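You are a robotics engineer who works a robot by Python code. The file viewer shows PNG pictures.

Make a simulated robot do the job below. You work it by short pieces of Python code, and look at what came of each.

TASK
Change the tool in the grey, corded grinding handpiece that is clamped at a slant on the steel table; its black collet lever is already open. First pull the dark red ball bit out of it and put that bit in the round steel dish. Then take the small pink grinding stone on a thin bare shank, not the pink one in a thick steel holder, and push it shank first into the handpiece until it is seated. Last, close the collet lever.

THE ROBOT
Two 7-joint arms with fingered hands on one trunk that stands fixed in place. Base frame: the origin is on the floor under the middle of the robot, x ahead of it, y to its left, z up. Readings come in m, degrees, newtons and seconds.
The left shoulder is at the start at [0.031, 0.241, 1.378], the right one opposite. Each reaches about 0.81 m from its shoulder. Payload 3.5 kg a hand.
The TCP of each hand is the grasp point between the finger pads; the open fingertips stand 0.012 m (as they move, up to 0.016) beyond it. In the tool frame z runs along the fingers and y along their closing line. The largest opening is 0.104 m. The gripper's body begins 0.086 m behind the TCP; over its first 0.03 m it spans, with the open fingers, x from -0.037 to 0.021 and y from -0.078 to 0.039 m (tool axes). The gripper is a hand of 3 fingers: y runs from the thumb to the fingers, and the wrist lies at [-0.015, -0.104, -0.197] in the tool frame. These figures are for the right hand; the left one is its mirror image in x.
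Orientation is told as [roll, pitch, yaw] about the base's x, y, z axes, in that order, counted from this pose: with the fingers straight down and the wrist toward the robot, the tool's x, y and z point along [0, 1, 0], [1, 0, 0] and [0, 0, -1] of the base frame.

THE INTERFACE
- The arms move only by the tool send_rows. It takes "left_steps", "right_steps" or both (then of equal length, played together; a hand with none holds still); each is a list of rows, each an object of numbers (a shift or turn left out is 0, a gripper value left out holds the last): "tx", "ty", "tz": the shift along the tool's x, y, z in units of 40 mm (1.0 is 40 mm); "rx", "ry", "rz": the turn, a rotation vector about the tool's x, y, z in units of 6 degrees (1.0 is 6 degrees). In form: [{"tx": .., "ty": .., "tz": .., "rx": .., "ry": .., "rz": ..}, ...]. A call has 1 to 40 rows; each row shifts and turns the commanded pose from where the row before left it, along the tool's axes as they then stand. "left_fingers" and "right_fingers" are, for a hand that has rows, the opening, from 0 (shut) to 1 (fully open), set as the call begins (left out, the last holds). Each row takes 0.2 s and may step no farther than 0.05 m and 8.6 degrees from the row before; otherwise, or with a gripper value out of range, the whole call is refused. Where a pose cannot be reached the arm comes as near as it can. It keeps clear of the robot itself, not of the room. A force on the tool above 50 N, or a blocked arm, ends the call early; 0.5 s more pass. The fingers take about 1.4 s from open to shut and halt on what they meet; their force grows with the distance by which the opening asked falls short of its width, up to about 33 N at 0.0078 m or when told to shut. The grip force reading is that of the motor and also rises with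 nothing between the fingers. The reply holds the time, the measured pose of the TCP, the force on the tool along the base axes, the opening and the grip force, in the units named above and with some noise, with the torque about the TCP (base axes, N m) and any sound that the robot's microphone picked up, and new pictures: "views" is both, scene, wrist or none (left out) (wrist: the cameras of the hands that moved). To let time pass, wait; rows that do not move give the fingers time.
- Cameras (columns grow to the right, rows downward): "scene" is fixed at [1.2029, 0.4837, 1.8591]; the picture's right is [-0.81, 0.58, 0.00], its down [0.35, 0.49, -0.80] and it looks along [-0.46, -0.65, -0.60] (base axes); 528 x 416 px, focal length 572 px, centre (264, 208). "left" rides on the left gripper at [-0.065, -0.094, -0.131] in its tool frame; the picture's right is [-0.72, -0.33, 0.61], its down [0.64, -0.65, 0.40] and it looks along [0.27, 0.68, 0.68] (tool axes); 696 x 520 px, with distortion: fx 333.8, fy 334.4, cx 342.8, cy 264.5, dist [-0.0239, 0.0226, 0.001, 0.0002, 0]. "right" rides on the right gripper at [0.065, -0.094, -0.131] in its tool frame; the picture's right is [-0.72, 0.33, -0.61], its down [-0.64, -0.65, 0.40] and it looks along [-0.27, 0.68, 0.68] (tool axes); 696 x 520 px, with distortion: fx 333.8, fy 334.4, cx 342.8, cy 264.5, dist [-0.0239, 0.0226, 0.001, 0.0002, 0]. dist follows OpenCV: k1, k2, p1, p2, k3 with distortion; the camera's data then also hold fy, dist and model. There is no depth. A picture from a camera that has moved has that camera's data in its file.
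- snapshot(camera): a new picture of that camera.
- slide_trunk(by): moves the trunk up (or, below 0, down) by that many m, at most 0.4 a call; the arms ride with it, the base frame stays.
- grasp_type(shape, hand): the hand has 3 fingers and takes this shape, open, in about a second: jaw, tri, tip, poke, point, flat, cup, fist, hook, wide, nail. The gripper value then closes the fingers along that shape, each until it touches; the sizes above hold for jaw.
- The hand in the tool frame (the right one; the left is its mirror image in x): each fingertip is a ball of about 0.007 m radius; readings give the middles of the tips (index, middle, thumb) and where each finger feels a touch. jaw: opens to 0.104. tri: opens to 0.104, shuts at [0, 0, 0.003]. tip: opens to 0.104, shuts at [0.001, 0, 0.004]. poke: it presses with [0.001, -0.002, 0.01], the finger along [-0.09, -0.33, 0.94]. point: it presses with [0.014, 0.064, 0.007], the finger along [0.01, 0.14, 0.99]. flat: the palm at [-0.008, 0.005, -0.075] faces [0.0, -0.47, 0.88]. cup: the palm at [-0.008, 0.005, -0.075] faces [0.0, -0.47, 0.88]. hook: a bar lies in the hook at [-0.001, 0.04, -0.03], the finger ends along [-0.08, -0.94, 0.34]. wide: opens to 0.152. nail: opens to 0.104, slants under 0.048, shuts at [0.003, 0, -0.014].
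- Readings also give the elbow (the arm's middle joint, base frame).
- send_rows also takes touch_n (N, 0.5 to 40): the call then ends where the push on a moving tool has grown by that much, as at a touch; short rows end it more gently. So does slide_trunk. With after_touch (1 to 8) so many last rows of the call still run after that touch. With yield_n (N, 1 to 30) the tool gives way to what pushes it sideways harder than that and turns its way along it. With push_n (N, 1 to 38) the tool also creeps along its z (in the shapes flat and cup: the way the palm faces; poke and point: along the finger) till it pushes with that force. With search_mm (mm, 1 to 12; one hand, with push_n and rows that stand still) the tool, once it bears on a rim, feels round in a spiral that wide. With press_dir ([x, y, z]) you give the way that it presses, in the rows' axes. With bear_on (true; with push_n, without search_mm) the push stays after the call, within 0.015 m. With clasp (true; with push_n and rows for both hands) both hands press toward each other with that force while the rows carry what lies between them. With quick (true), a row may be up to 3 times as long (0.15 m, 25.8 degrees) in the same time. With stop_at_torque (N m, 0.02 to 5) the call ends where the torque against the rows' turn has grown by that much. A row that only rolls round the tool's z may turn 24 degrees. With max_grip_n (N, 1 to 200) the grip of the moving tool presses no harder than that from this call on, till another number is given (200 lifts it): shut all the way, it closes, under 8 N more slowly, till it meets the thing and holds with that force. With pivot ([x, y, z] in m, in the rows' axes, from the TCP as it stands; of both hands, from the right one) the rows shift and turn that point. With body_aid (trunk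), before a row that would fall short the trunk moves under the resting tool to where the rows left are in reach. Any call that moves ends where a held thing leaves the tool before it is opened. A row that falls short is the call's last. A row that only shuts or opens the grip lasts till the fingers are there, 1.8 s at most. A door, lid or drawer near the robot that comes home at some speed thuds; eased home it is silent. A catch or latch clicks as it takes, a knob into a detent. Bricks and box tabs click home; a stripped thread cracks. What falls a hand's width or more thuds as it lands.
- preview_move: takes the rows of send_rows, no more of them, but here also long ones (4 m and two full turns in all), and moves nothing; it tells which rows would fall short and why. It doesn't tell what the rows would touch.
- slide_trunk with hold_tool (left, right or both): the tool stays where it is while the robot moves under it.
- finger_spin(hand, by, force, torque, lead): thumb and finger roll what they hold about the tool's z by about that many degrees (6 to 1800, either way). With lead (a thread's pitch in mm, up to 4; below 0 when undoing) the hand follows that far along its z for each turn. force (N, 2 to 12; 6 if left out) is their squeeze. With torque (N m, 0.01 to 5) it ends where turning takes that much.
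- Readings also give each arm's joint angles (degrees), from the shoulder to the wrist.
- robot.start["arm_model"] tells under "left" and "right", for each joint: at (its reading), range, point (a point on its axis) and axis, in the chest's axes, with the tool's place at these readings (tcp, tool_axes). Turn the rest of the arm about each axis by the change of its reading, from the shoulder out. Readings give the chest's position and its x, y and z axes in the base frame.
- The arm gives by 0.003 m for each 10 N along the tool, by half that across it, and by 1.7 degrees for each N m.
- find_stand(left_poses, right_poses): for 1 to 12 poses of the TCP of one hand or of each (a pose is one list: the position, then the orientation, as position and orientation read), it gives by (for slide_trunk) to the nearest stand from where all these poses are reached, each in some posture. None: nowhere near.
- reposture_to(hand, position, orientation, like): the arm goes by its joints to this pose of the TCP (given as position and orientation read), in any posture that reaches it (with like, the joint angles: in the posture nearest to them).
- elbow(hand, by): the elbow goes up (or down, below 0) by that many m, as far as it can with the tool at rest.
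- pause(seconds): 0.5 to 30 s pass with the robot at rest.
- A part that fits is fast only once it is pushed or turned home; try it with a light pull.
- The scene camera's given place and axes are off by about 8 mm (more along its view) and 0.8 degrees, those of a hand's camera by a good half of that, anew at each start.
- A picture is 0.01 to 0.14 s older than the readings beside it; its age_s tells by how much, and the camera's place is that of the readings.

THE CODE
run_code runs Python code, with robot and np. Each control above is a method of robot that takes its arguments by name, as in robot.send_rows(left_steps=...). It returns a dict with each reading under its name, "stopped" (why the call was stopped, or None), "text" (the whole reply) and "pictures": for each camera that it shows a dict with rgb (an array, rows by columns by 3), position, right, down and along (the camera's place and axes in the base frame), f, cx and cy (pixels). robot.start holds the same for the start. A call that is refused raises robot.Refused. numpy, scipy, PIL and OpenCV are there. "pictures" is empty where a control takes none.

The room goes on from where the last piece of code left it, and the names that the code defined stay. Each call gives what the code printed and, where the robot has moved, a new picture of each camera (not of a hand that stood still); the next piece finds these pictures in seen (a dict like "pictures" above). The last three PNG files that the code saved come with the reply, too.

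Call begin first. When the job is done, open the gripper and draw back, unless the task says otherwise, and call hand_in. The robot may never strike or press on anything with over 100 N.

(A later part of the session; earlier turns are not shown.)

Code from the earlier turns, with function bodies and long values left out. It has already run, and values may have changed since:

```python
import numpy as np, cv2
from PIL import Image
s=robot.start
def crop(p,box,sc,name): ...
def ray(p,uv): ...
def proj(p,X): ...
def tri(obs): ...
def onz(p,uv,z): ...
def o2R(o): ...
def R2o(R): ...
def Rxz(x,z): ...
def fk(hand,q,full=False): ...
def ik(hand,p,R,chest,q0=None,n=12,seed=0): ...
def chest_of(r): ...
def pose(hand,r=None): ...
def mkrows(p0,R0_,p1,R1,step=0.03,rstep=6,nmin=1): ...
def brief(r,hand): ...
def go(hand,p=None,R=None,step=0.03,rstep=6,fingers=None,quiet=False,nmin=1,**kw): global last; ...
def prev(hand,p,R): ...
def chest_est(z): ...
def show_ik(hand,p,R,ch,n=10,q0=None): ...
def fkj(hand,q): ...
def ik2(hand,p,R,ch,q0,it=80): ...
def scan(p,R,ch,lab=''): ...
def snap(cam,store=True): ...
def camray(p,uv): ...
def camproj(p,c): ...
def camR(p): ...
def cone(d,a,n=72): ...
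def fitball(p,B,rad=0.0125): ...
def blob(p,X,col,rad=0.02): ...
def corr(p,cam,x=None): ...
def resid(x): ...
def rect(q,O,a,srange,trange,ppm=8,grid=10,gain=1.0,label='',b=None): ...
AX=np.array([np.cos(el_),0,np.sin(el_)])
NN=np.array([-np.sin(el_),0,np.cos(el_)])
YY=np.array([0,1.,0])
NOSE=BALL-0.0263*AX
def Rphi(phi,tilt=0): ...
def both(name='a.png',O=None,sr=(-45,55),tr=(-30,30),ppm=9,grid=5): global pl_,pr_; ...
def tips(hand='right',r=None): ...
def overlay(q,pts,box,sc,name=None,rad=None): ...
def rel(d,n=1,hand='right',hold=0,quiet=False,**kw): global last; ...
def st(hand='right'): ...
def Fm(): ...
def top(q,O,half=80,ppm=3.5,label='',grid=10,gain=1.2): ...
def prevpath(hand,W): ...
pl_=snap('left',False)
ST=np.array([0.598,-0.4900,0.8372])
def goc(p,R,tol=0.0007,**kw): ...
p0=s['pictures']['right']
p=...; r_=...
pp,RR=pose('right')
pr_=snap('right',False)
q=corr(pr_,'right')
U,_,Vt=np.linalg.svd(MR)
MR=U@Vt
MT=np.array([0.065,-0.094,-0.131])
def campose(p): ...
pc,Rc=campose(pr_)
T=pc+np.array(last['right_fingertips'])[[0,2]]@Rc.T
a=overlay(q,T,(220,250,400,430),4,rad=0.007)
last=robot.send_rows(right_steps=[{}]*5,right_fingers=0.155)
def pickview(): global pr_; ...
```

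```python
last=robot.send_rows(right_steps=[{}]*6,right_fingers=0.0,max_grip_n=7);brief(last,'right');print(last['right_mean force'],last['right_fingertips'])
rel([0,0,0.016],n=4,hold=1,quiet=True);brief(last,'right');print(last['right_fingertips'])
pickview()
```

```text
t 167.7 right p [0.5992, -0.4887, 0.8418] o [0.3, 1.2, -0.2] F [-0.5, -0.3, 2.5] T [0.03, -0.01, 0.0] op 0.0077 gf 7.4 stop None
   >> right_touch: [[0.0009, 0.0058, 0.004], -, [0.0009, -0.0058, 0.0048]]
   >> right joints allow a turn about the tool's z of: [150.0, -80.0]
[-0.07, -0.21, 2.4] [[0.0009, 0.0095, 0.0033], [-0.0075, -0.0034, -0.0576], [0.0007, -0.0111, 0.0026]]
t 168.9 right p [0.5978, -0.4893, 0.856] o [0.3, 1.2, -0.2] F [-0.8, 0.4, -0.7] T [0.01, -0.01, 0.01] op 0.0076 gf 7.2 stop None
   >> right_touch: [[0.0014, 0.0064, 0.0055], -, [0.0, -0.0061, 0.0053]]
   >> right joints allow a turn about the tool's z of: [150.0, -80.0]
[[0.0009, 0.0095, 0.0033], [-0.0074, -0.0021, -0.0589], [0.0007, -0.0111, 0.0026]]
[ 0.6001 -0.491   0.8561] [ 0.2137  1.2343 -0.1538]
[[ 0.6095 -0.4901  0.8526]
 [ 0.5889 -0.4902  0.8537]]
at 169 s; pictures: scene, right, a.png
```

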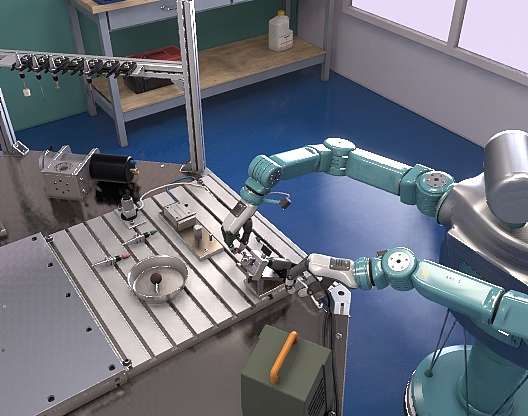

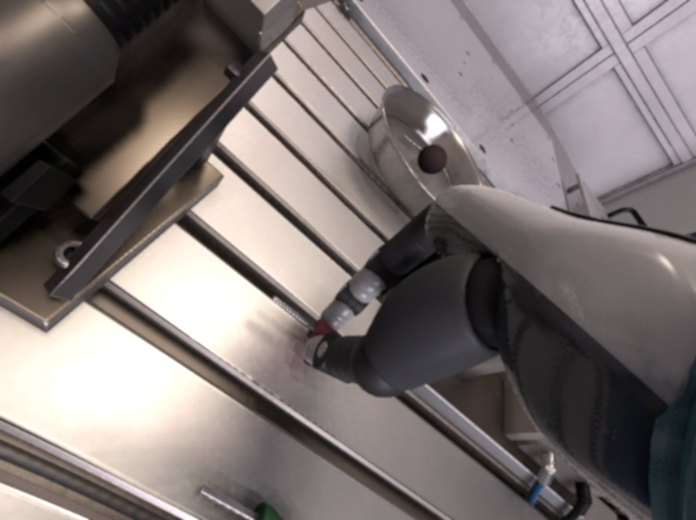

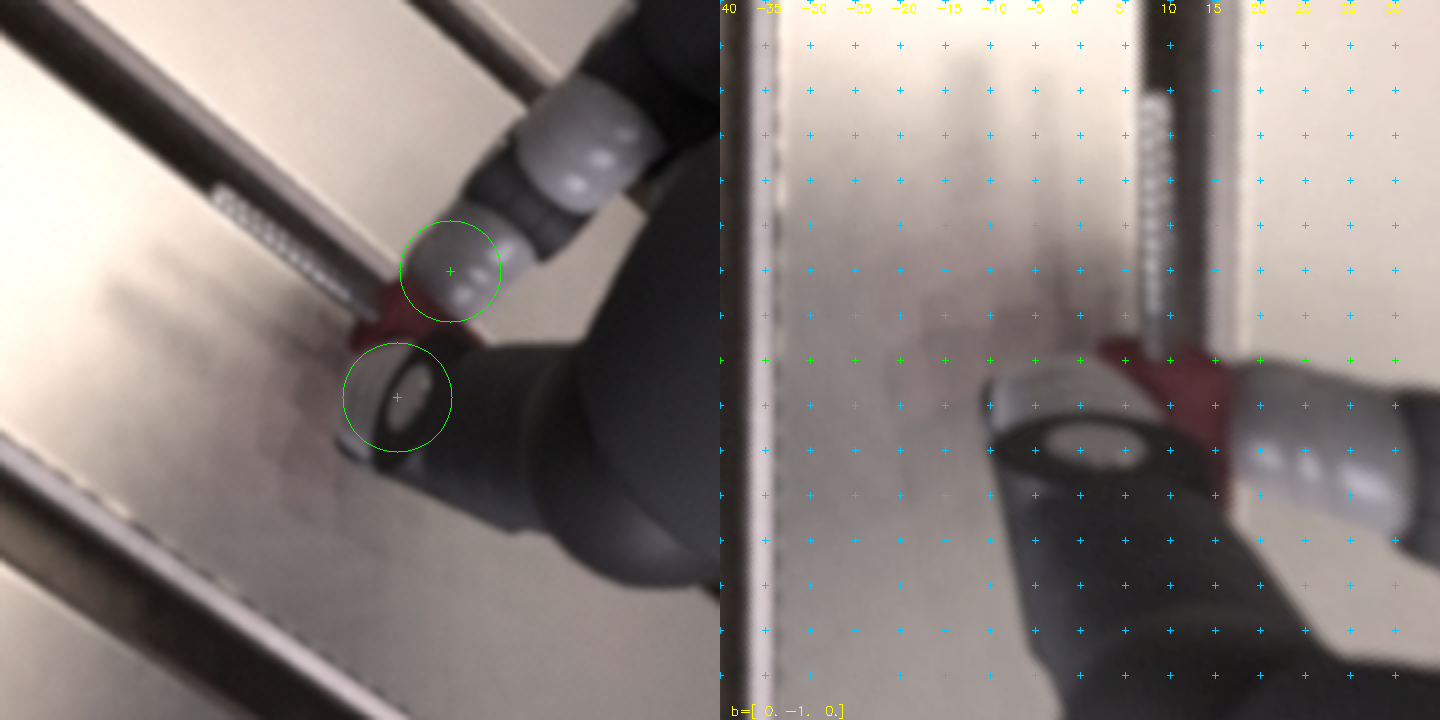

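```python
a0=pr_['rgb']
rel([0,0,-0.006],n=2,hold=1,quiet=True)
last=robot.send_rows(right_steps=[{}]*8,right_fingers=0.0,max_grip_n=16);brief(last,'right');print(last['right_fingertips'])
last=robot.pause(seconds=2);brief(last,'right')
pr_=snap('right',False)
def cr(a,box=(255,275,375,375),sc=6): return np.array(Image.fromarray(a).crop(box).resize(((box[2]-box[0])*sc,(box[3]-box[1])*sc),Image.LANCZOS))
Image.fromarray(np.hstack([cr(a0),cr(pr_['rgb'])])).save('a.png')
```

```text
t 171.2 right p [0.6001, -0.4888, 0.8505] o [0.3, 1.2, -0.3] F [-0.6, 0.9, 0.6] T [-0.02, -0.02, -0.01] op 0.0 gf 9.5 stop stopped in row 6 (right hand): the held thing left the tool; the commanded pose is now the measured one
   >> right joints allow a turn about the tool's z of: [150.0, -80.0]
   >> stopped in row 6 (right hand): the held thing left the tool; the commanded pose is now the measured one
[[0.0021, 0.0072, 0.0046], [-0.0088, -0.0033, -0.0478], [-0.0007, -0.0064, 0.0024]]
t 173.2 right p [0.6001, -0.4888, 0.8508] o [0.3, 1.2, -0.3] F [0.5, -1.2, 0.8] T [-0.04, 0.05, 0.0] op 0.0 gf 13.8 stop None
at 173 s; pictures: scene, right, a.png
```

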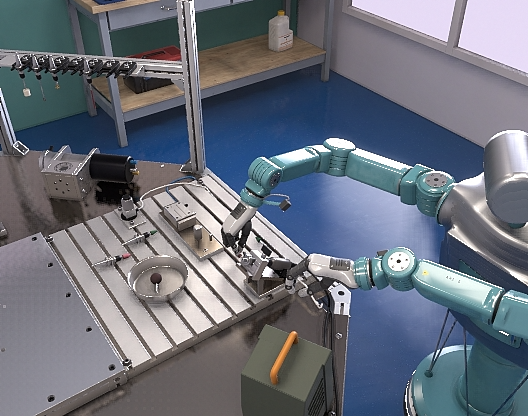

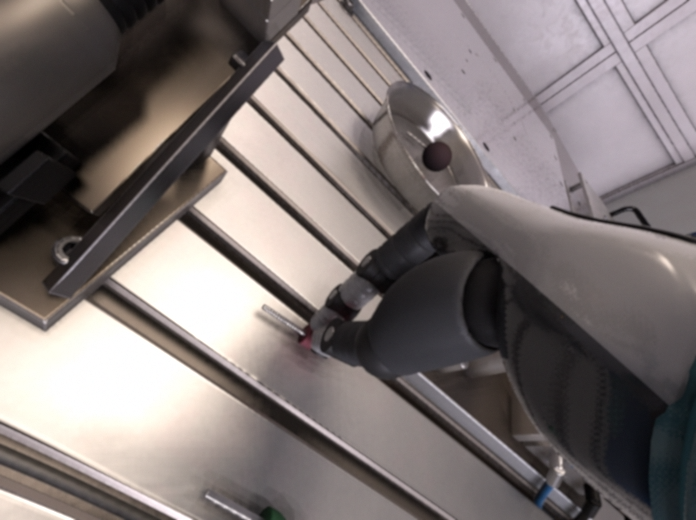

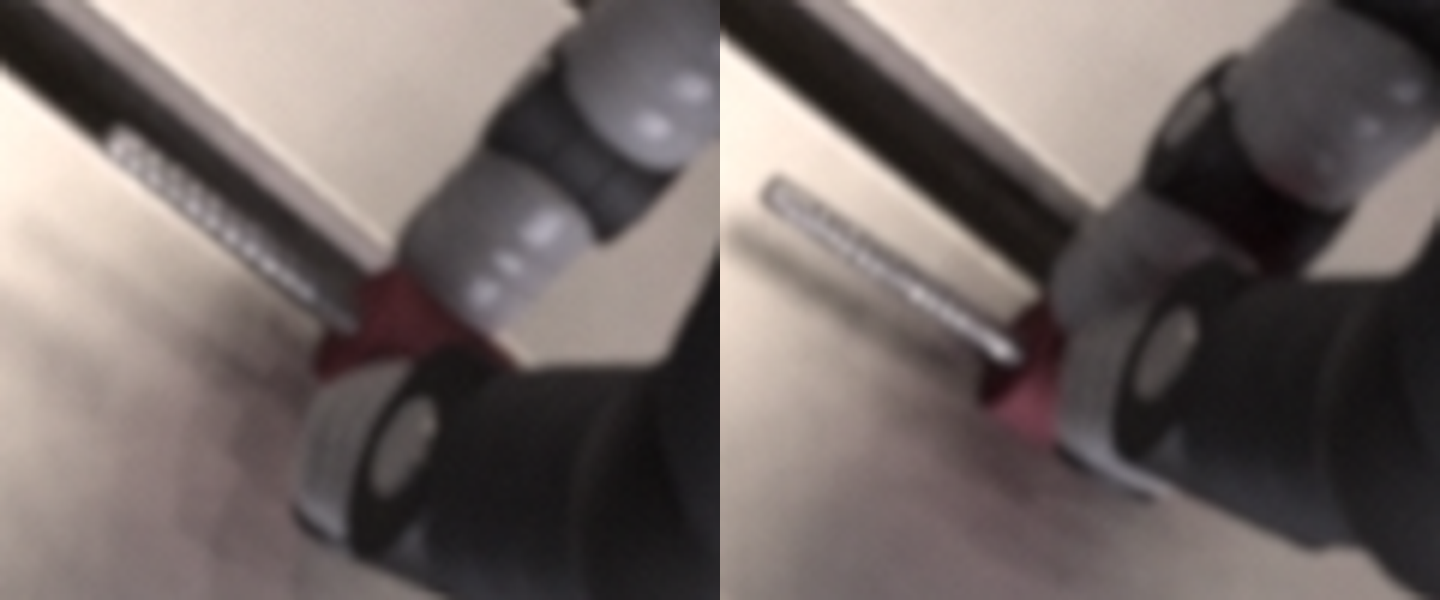

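```python
rel([0,0,0.012],n=3,quiet=True,touch_n=4)
rel([0.008,-0.02,0.03],n=4,hold=3,quiet=True,right_fingers=0.24);brief(last,'right')
VP=[snap('right',False)]
rel([0.03,-0.015,0.01],n=4,hold=3,quiet=True)
VP.append(snap('right',False))
Image.fromarray(np.hstack([top(corr(p,'right'),ST,40,8,'',5) for p in VP])).save('a.png')
```

```text
t 175.8 right p [0.6082, -0.5105, 0.8938] o [0.3, 1.2, -0.2] F [-0.1, 0.0, -0.5] T [-0.02, -0.01, 0.02] op 0.0237 gf 0.0 stop None
   >> right joints allow a turn about the tool's z of: [140.0, -60.0]
at 177 s; pictures: scene, right, a.png
```

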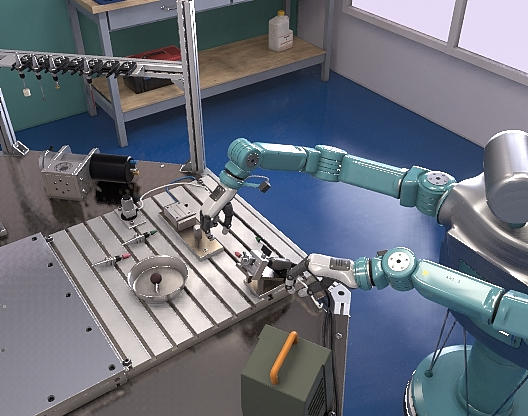

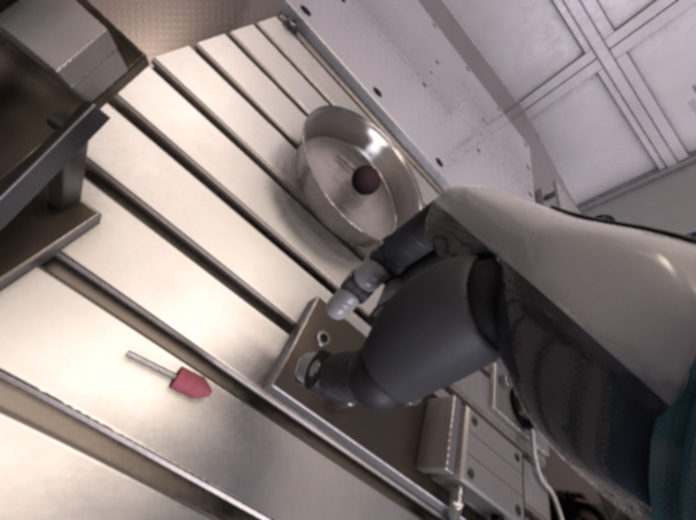

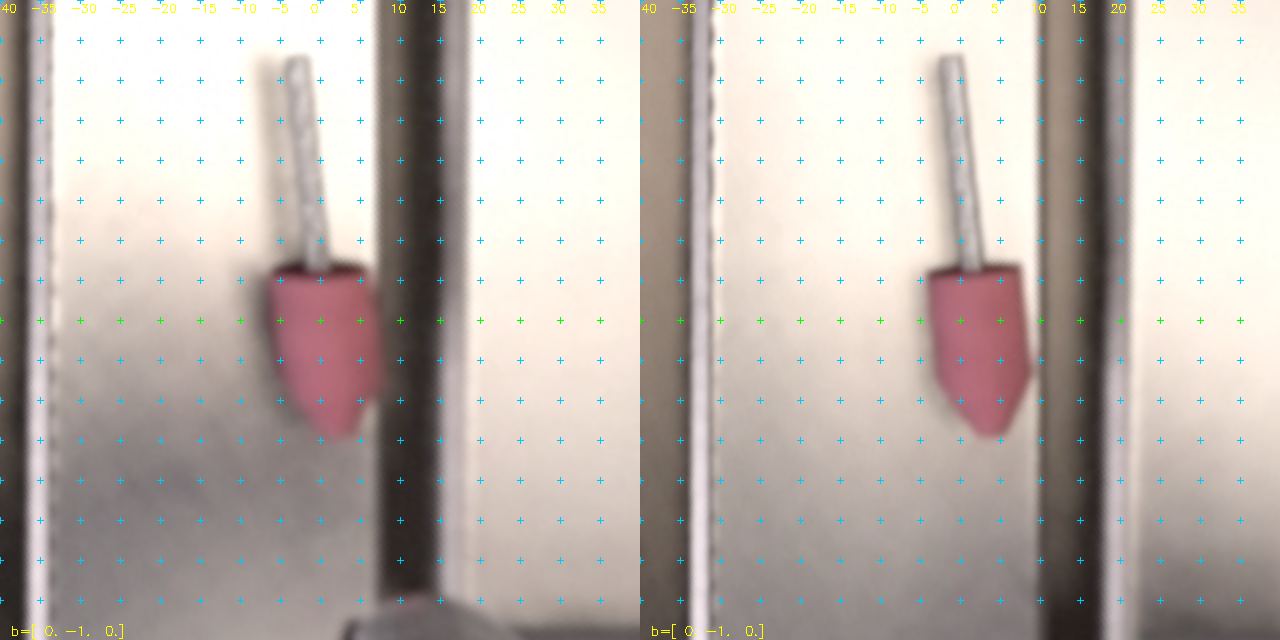

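```python
ST=np.array([0.5993,-0.4903,0.8362])
Rp=o2R([0,6,5.7])
Pp=ST-Rp@np.array([0.001,-0.0005,0.0032])
go('right',Pp+[0,0,0.03],Rp,step=0.015,fingers=0.2)
rel([0,0,-0.02],n=4,hold=3,quiet=True,touch_n=3);brief(last,'right')
def pickview(R=None):
    global pr_
    pr_=snap('right',False);q=corr(pr_,'right')
    pc,Rc=campose(pr_);ft=np.array(last['right_fingertips'])[[0,2]];T=pc+ft@Rc.T;print(pc,R2o(Rc),'tips rel ST',(T-ST)*1000)
    a=overlay(q,T,(220,250,400,430),4,rad=0.007)
    b=top(q,ST,40,9,'',5)
    for t in T: cv2.circle(b,(int((t[0]-ST[0])*9000+360),int(-(t[1]-ST[1])*9000+360)),63,(255,255,0),1)
    Image.fromarray(np.hstack([a,b])).save('a.png')
pickview()
```

```text
t 178.9 right p [0.5993, -0.4919, 0.8683] o [0.1, 6.1, 5.6] F [0.0, 0.1, -1.0] T [-0.01, 0.01, 0.02] op 0.0199 gf 0.1 stop None
   >> right joints allow a turn about the tool's z of: [140.0, -60.0]
   err mm [-0.927  -0.6876 -1.0302] deg 0.18 q [100.2, 73.9, -60.9, 83.5, 83.6, -78.0, 2.2] elb [0.2545, -0.5225, 0.9876]
t 180.5 right p [0.5995, -0.4914, 0.8491] o [0.1, 6.1, 5.7] F [0.5, 0.0, -0.7] T [0.0, -0.02, -0.02] op 0.0199 gf 0.1 stop None
   >> right joints allow a turn about the tool's z of: [150.0, -60.0]
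[ 0.6013 -0.4911  0.8485] [0.077  6.0765 5.8478] tips rel ST [[ 19.9593   1.0682   7.2578]
 [-16.1034  -2.3247  11.8181]]
at 181 s; pictures: scene, right, a.png
```

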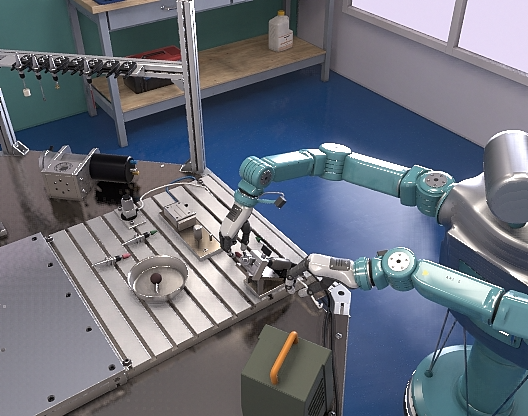

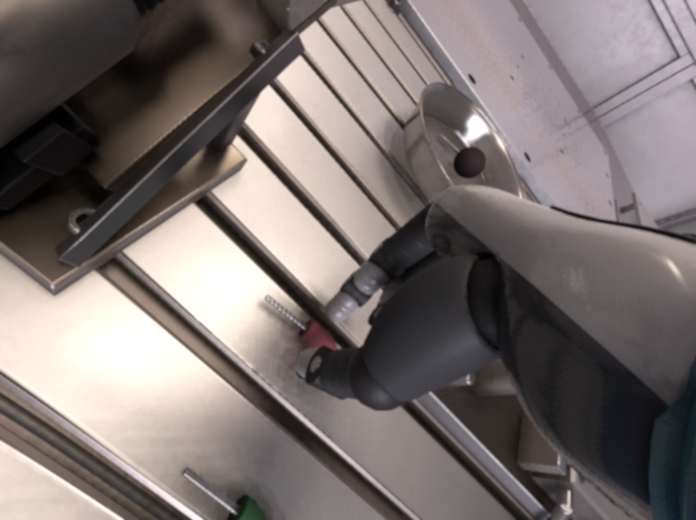

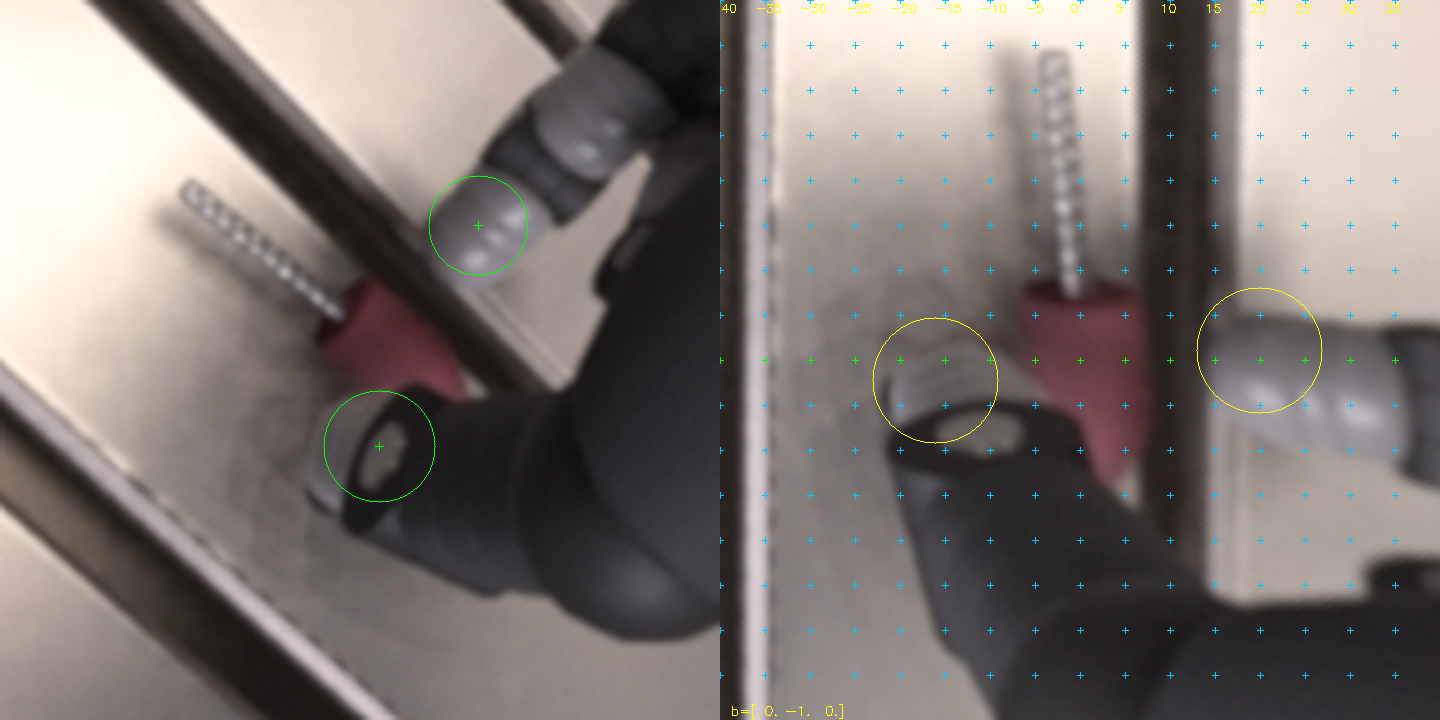

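```python
rel([-0.0012,0.0005,-0.003],n=2,hold=3,quiet=True);print(last['right_mean force'],last.get('right_touch'))
last=robot.send_rows(right_steps=[{}]*5,right_fingers=0.162,max_grip_n=5);brief(last,'right');print(last['right_mean force'],last['right_fingertips'])
for k in range(10):
    if last['right_mean force'][2]>1.5: break
    rel([0,0,-0.0012],n=1,hold=4,quiet=True);print(last['right_mean force'],last['right_position'],last['right_opening'],last.get('right_touch'))
pickview()
```

```text
[0.32, 0.12, 0.05] None
t 183.0 right p [0.5994, -0.4926, 0.846] o [0.1, 6.1, 5.7] F [0.2, -0.2, 0.2] T [0.03, -0.02, -0.03] op 0.0148 gf 0.0 stop None
   >> right joints allow a turn about the tool's z of: [150.0, -60.0]
[0.08, -0.12, -0.04] [[0.0004, 0.0152, 0.0045], [-0.0089, -0.0044, -0.0485], [-0.0014, -0.0157, 0.0028]]
[-0.02, 0.23, 0.01] [0.5997, -0.4902, 0.8452] 0.0152 None
[0.25, -0.18, 0.11] [0.5977, -0.4917, 0.844] 0.0152 None
[-0.13, 0.29, -0.03] [0.5978, -0.4908, 0.8421] 0.0152 None
[0.34, 0.3, 0.07] [0.5989, -0.4914, 0.8407] 0.0152 None
[0.14, -0.48, 0.83] [0.5982, -0.4916, 0.8402] 0.0152 [[0.0014, 0.015, 0.0091], None, None]
[0.13, -0.73, 3.14] [0.5983, -0.4916, 0.8397] 0.0164 [[0.0027, 0.0157, 0.0085], None, [0.0042, -0.0198, 0.0123]]
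[ 0.5993 -0.4923  0.8397] [0.1437 5.9791 5.6639] tips rel ST [[ 14.5554  -0.1222  -2.5985]
 [-17.36    -3.1933   3.2735]]
at 190 s; pictures: scene, right, a.png
```

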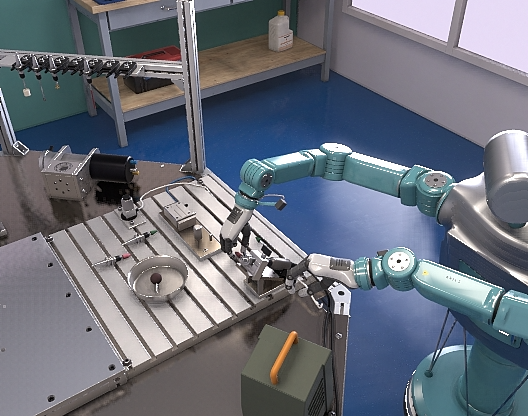

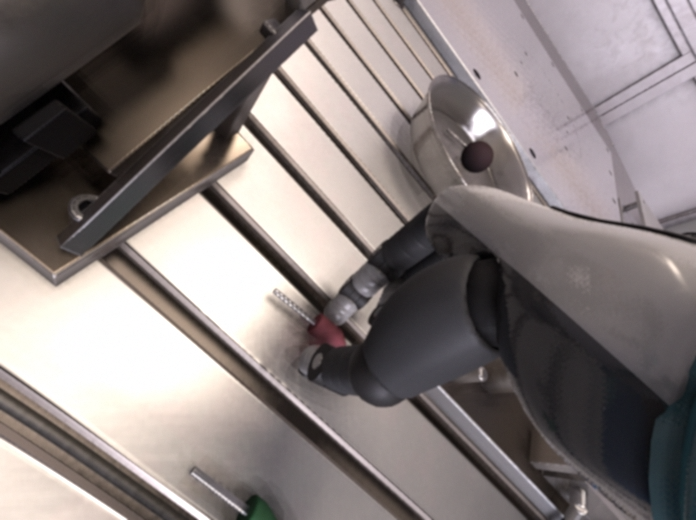

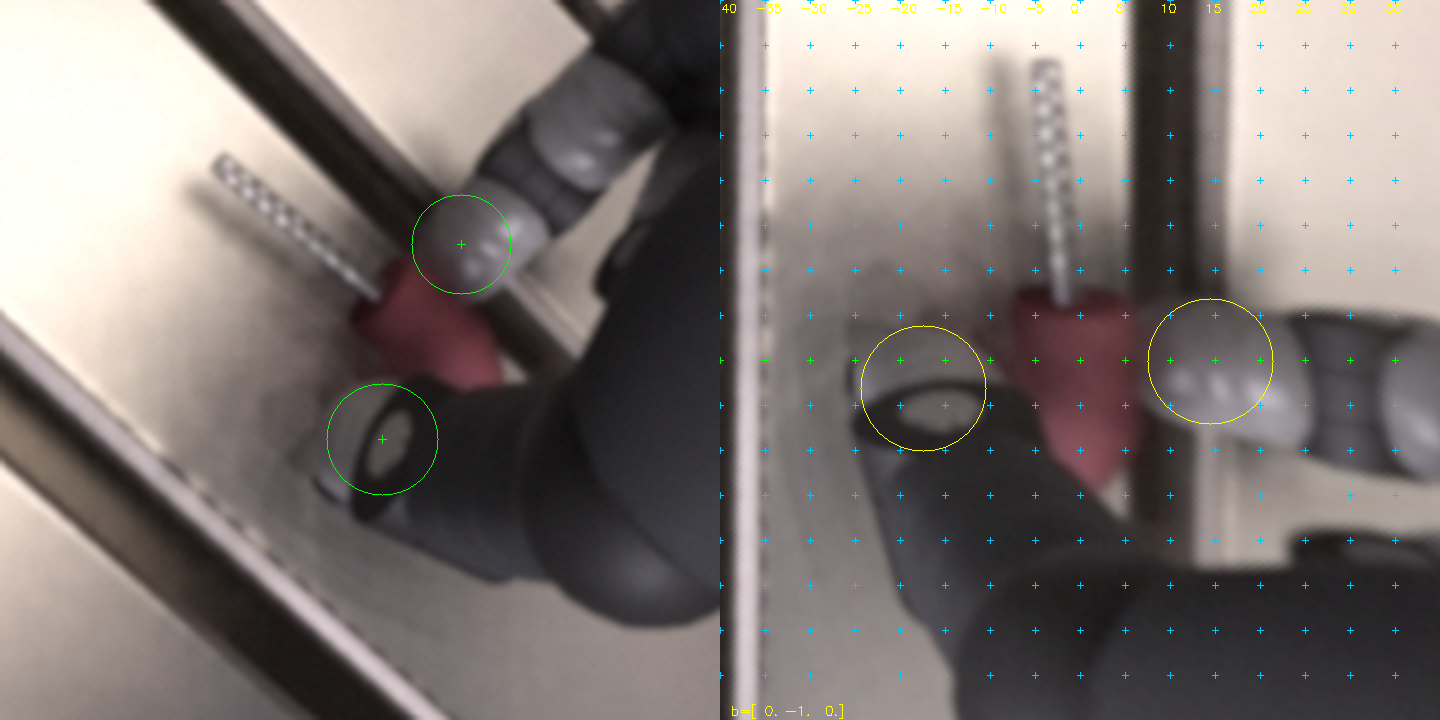

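```python
rel([0,0.0008,0.0005],n=1,hold=1,quiet=True)
last=robot.send_rows(right_steps=[{}]*10,right_fingers=0.0,max_grip_n=6);brief(last,'right');print(last['right_mean force'],last['right_fingertips'])
rel([0,0,0.007],n=4,hold=2,quiet=True);brief(last,'right');print(last['right_fingertips'])
a0=snap('right',False)['rgb']
tt=[]
for k in range(4):
    last=robot.pause(seconds=2);print(last['right_opening'],last['right_grip_force'],last.get('right_touch'),last['right_fingertips'])
pr_=snap('right',False)
Image.fromarray(np.hstack([cr(a0),cr(pr_['rgb'])])).save('a.png')
```

```text
t 192.5 right p [0.599, -0.4904, 0.8417] o [0.1, 5.8, 5.8] F [0.9, -0.9, 4.0] T [0.04, -0.05, -0.02] op 0.0038 gf 6.0 stop None
   >> right_touch: [[0.0009, 0.0087, 0.0069], -, [0.0007, -0.0048, 0.0035]]
   >> right joints allow a turn about the tool's z of: [150.0, -60.0]
[1.33, -0.63, 4.13] [[0.0011, 0.0098, 0.0048], [-0.0084, -0.0029, -0.058], [0.0, -0.011, 0.0036]]
t 193.8 right p [0.5994, -0.4898, 0.8455] o [0.0, 6.1, 5.8] F [0.4, -0.5, 0.6] T [0.01, 0.01, -0.01] op 0.0034 gf 6.2 stop None
   >> right_touch: [[0.0008, 0.0064, 0.005], -, [0.0005, -0.0053, 0.0039]]
   >> right joints allow a turn about the tool's z of: [150.0, -60.0]
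[[0.001, 0.0103, 0.0056], [-0.0091, -0.0022, -0.0589], [0.0005, -0.0111, 0.0025]]
0.0036 5.8 [[0.0009, 0.0061, 0.0047], None, [0.001, -0.005, 0.0044]] [[0.001, 0.0103, 0.0056], [-0.0091, -0.0022, -0.0589], [0.0005, -0.0111, 0.0025]]
0.0036 5.7 [[0.001, 0.0068, 0.0043], None, [0.001, -0.0047, 0.0043]] [[0.001, 0.0103, 0.0056], [-0.0091, -0.0022, -0.0589], [0.0005, -0.0111, 0.0025]]
0.0036 5.7 [[0.001, 0.0058, 0.0053], None, [0.0012, -0.0053, 0.004]] [[0.001, 0.0103, 0.0056], [-0.0091, -0.0022, -0.0589], [0.0005, -0.0111, 0.0025]]
0.0036 5.7 [[0.001, 0.0068, 0.0048], None, [0.001, -0.0049, 0.0043]] [[0.001, 0.0103, 0.0056], [-0.0091, -0.0022, -0.0589], [0.0005, -0.0111, 0.0025]]
at 202 s; pictures: scene, right, a.png
```

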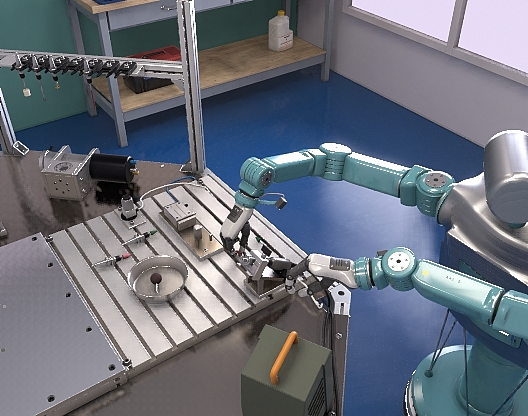

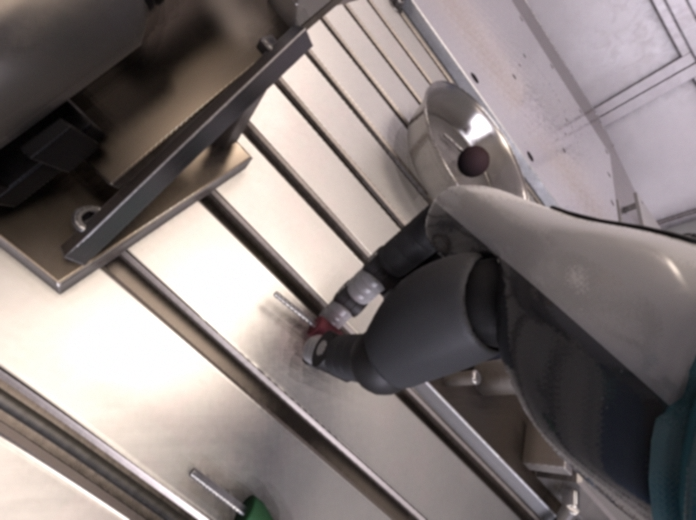

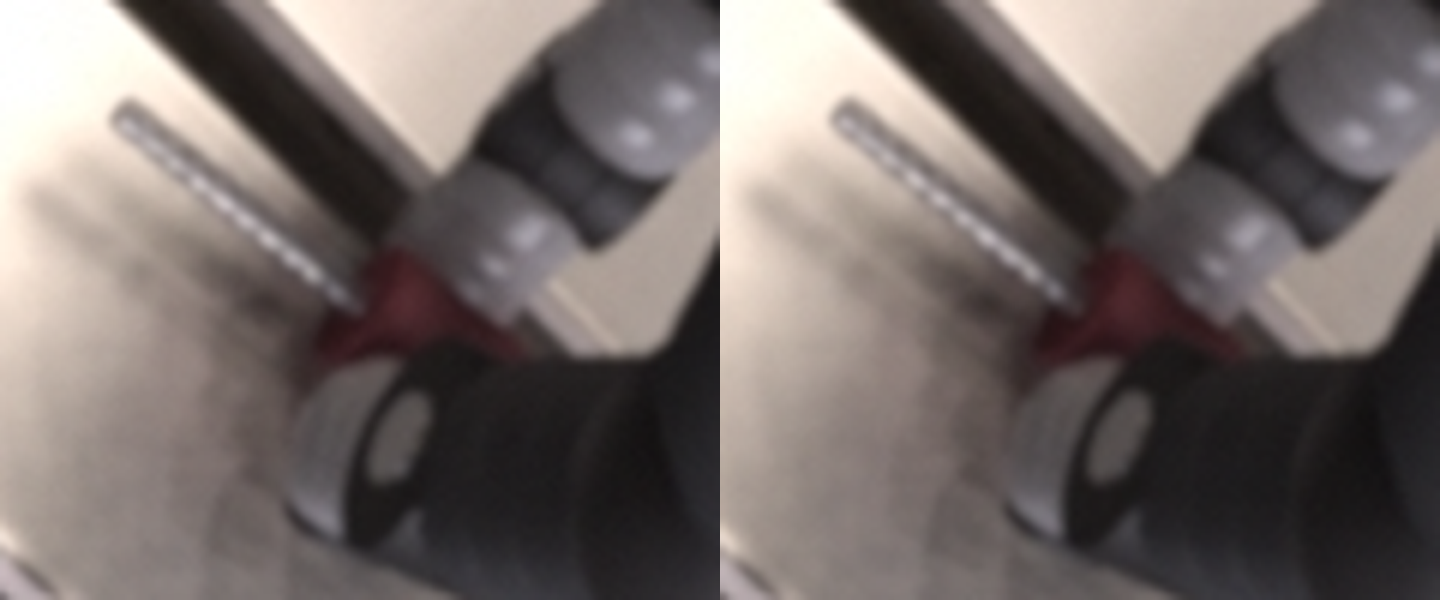

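```python
Rg=Rphi(-25)
Ppre=NOSE+AX*0.054-Rg@np.array([0,0.0005,0.0045])
W=[([0.61,-0.49,0.93],o2R([0,3,8])),([0.69,-0.46,1.01],o2R([-15,5,40])),(Ppre+[0.003,-0.02,0.025],Rg)]
prevpath('right',W)
for p_,R in W:
    go('right',p_,R,step=0.015,rstep=3.5)
    if last['stopped']: break
```

```text
14 every row is in reach
right fingertips at the last pose, as now bent (base frame): [[0.721, -0.365, 1.008], [0.695, -0.35, 1.067], [0.715, -0.384, 1.018]]
t 203.4 right p [0.6086, -0.4913, 0.9329] o [0.0, 3.2, 7.9] F [0.9, 0.0, 0.0] T [0.0, -0.06, 0.01] op 0.0036 gf 6.2 stop None
   >> right_touch: [[0.0008, 0.0054, 0.0051], -, [0.0006, -0.0045, 0.0047]]
   >> right joints allow a turn about the tool's z of: [140.0, -50.0]
   err mm [-1.4 -1.3  2.9] deg 0.22 q [110.6, 70.3, -61.0, 77.8, 84.6, -84.6, -1.9] elb [0.271, -0.5186, 1.006]
t 206.0 right p [0.6885, -0.4587, 1.0077] o [-15.5, 5.0, 40.2] F [-0.2, 0.4, -0.5] T [0.02, -0.03, 0.05] op 0.0036 gf 6.1 stop None
   >> right_touch: [[0.0008, 0.0062, 0.0048], -, [0.0006, -0.0058, 0.0038]]
   >> right joints allow a turn about the tool's z of: [150.0, -10.0]
   err mm [-1.5  1.3 -2.3] deg 0.55 q [125.2, 44.9, -60.9, 43.6, 80.1, -91.6, -47.5] elb [0.3644, -0.4355, 1.0622]
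t 209.3 right p [0.7191, -0.3715, 1.0164] o [-35.0, 20.6, 75.9] F [0.6, 0.1, -0.3] T [0.02, 0.06, -0.02] op 0.0036 gf 6.0 stop None
   >> right_touch: [[0.001, 0.0064, 0.0056], -, [0.0005, -0.0049, 0.0038]]
   >> right joints allow a turn about the tool's z of: [220.0, -30.0]
   err mm [0.3064 0.6172 0.5618] deg 0.38 q [125.5, 41.0, -65.4, 57.1, 83.8, -90.2, -76.6] elb [0.3831, -0.4178, 1.0603]
at 209 s; pictures: scene, right
```

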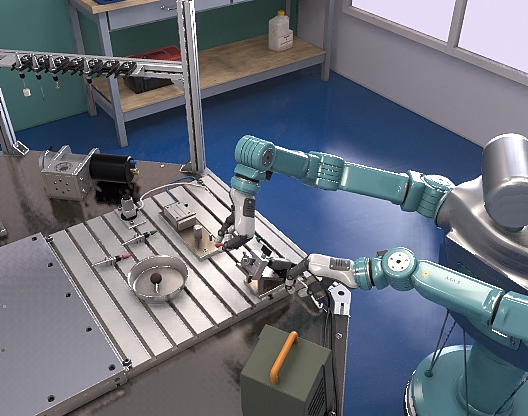

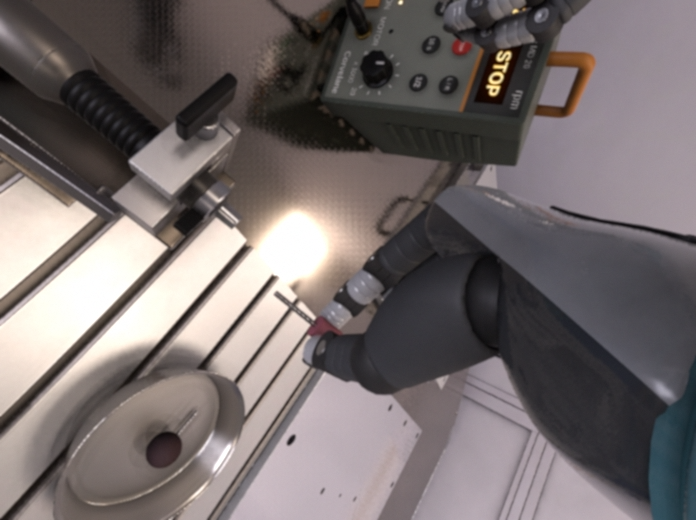

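```python
go('right',Ppre-AX*0.008,Rg,step=0.008,touch_n=3)
last=robot.pause(seconds=0.6)
both(sr=(-25,55),tr=(-18,18),ppm=14)
```

```text
t 211.3 right p [0.7109, -0.3525, 0.9865] o [-35.6, 20.9, 75.6] F [-0.8, 0.8, 0.2] T [-0.04, 0.0, -0.01] op 0.0036 gf 5.8 stop None
   >> right_touch: [[0.0011, 0.006, 0.0052], -, [0.001, -0.0048, 0.0036]]
   >> right joints allow a turn about the tool's z of: [150.0, -50.0]
   err mm [ 1.8385 -0.3828 -0.0163] deg 0.32 q [120.6, 45.1, -65.0, 69.4, 83.1, -87.4, -69.5] elb [0.3737, -0.437, 1.0383]
at 212 s; pictures: scene, right, a.png
```

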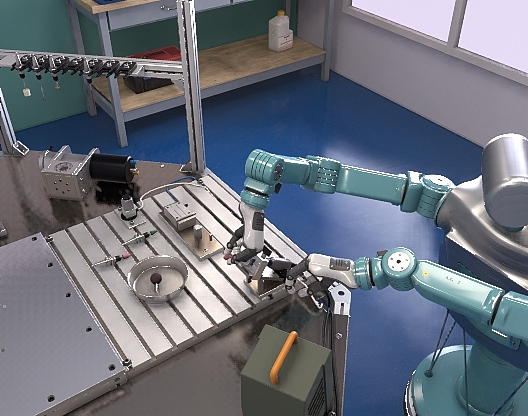

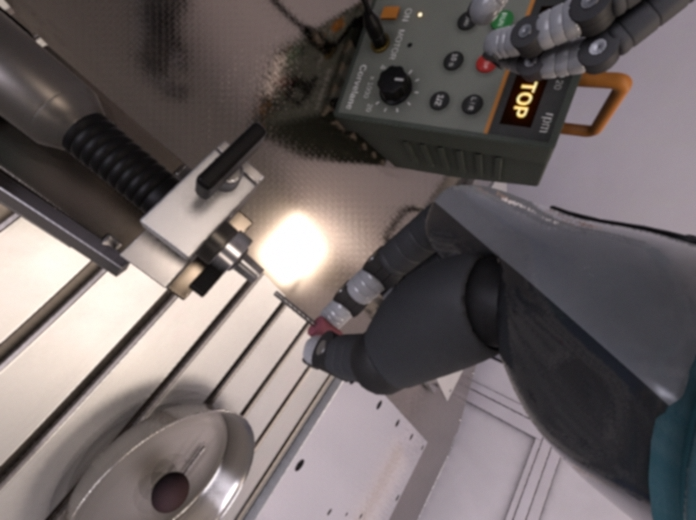

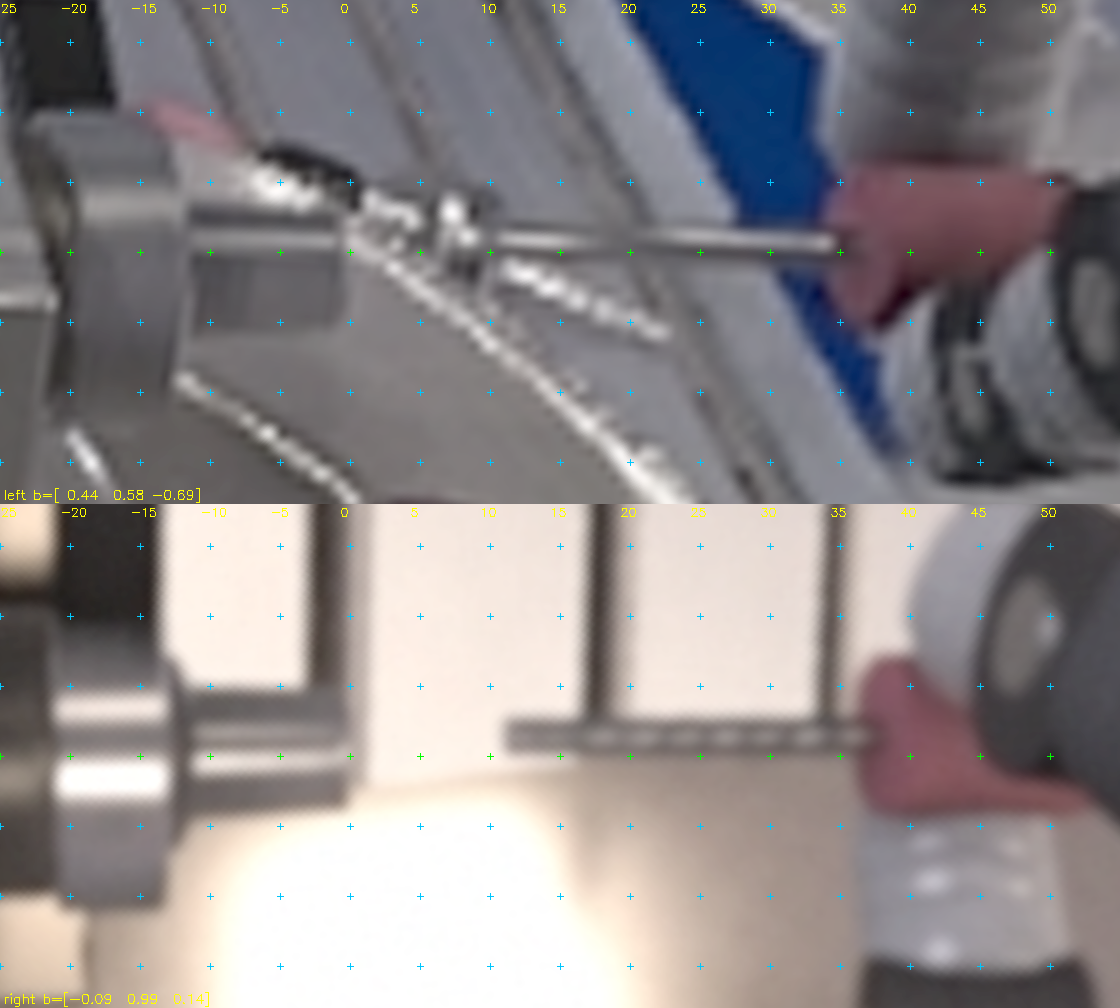

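```python
rel([0,0,-0.032],n=4,hand='left',quiet=True,touch_n=6);print(last['stopped'],last['left_position'])
rel(-AX*0.007+YY*0.0011-NN*0.0015,n=5,hold=4,touch_n=3)
def both2(name='a.png',sr=(-25,55),tr=(-16,16),ppm=14,n=3):
    global pl_,pr_
    out=[]
    for cam in ('left','right'):
        ps=[snap(cam,False) for _ in range(n)];p=dict(ps[-1]);p['rgb']=np.mean([x['rgb'] for x in ps],0).astype(np.uint8)
        out.append(rect(corr(p,cam),NOSE,AX,sr,tr,ppm,5,1.4,cam))
        if cam=='left': pl_=p
        else: pr_=p
    Image.fromarray(np.vstack(out)).save(name)
both2()
```

```text
None [0.6535, -0.1701, 0.9694]
t 215.5 syn [40.8  1.9  2.2] o [-35.6, 20.9, 75.6] F(s,y,n) [0.  0.2 0. ] op 0.0036 gf 5.7 stop None touch [[0.0013, 0.0063, 0.0056], None, [0.0007, -0.0048, 0.0046]]
at 216 s; pictures: scene, right, left, a.png
```

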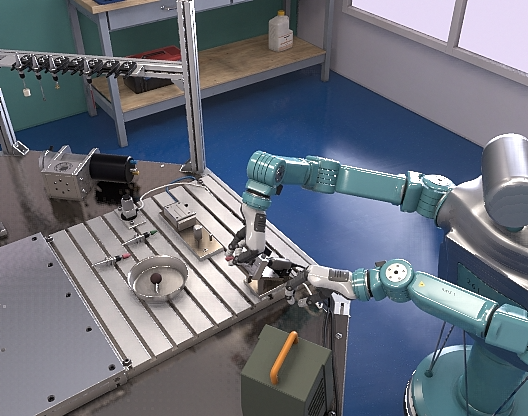

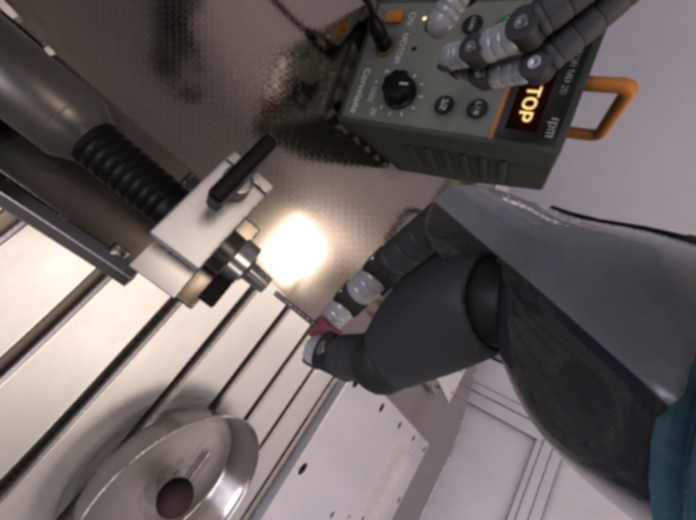

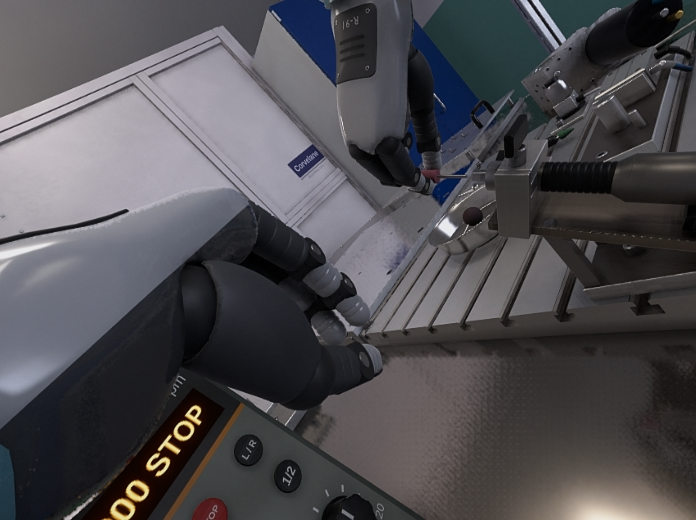

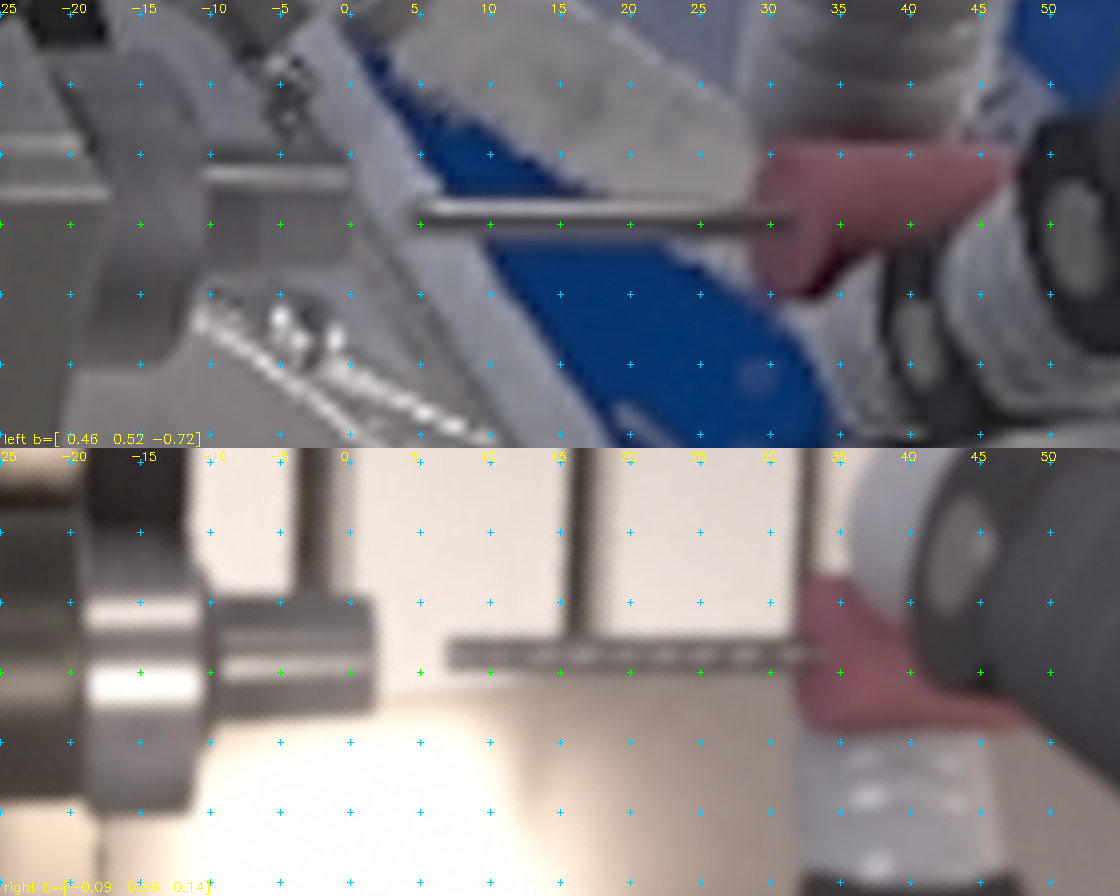

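```python
rel(-AX*0.003-YY*0.0001+NN*0.0006,n=3,hold=4,touch_n=3)
both2('b.png',sr=(-25,45))
for k in range(4):
    rel(-AX*0.0013,n=2,hold=4)
    if Fm()[0]>1.2: break
both2(sr=(-25,45))
```

```text
t 217.1 syn [36.8  2.2  3.6] o [-35.6, 20.9, 75.6] F(s,y,n) [0.  0.2 0. ] op 0.0036 gf 5.7 stop None touch [[0.0008, 0.0053, 0.005], None, [0.0012, -0.0049, 0.0044]]
t 218.4 syn [35.1  2.   3.7] o [-35.6, 20.9, 75.6] F(s,y,n) [-0.2 -0.3 -0.3] op 0.0036 gf 5.6 stop None touch [[0.0004, 0.0057, 0.0047], None, [0.0012, -0.0052, 0.0038]]
t 220.0 syn [35.1  2.   3.7] o [-35.6, 20.9, 75.6] F(s,y,n) [-0.2  0.  -0. ] op 0.005 gf 5.8 stop None touch [[0.0011, 0.0069, 0.0037], None, [0.0011, -0.0047, 0.0031]]
t 221.2 syn [35.4  1.2  2.5] o [-35.5, 20.7, 75.6] F(s,y,n) [3.1 0.1 0. ] op 0.0053 gf 5.8 stop None touch [[0.0009, 0.0068, 0.0034], None, [0.001, -0.0049, 0.0032]]
at 221 s; pictures: scene, right, b.png, a.png
```

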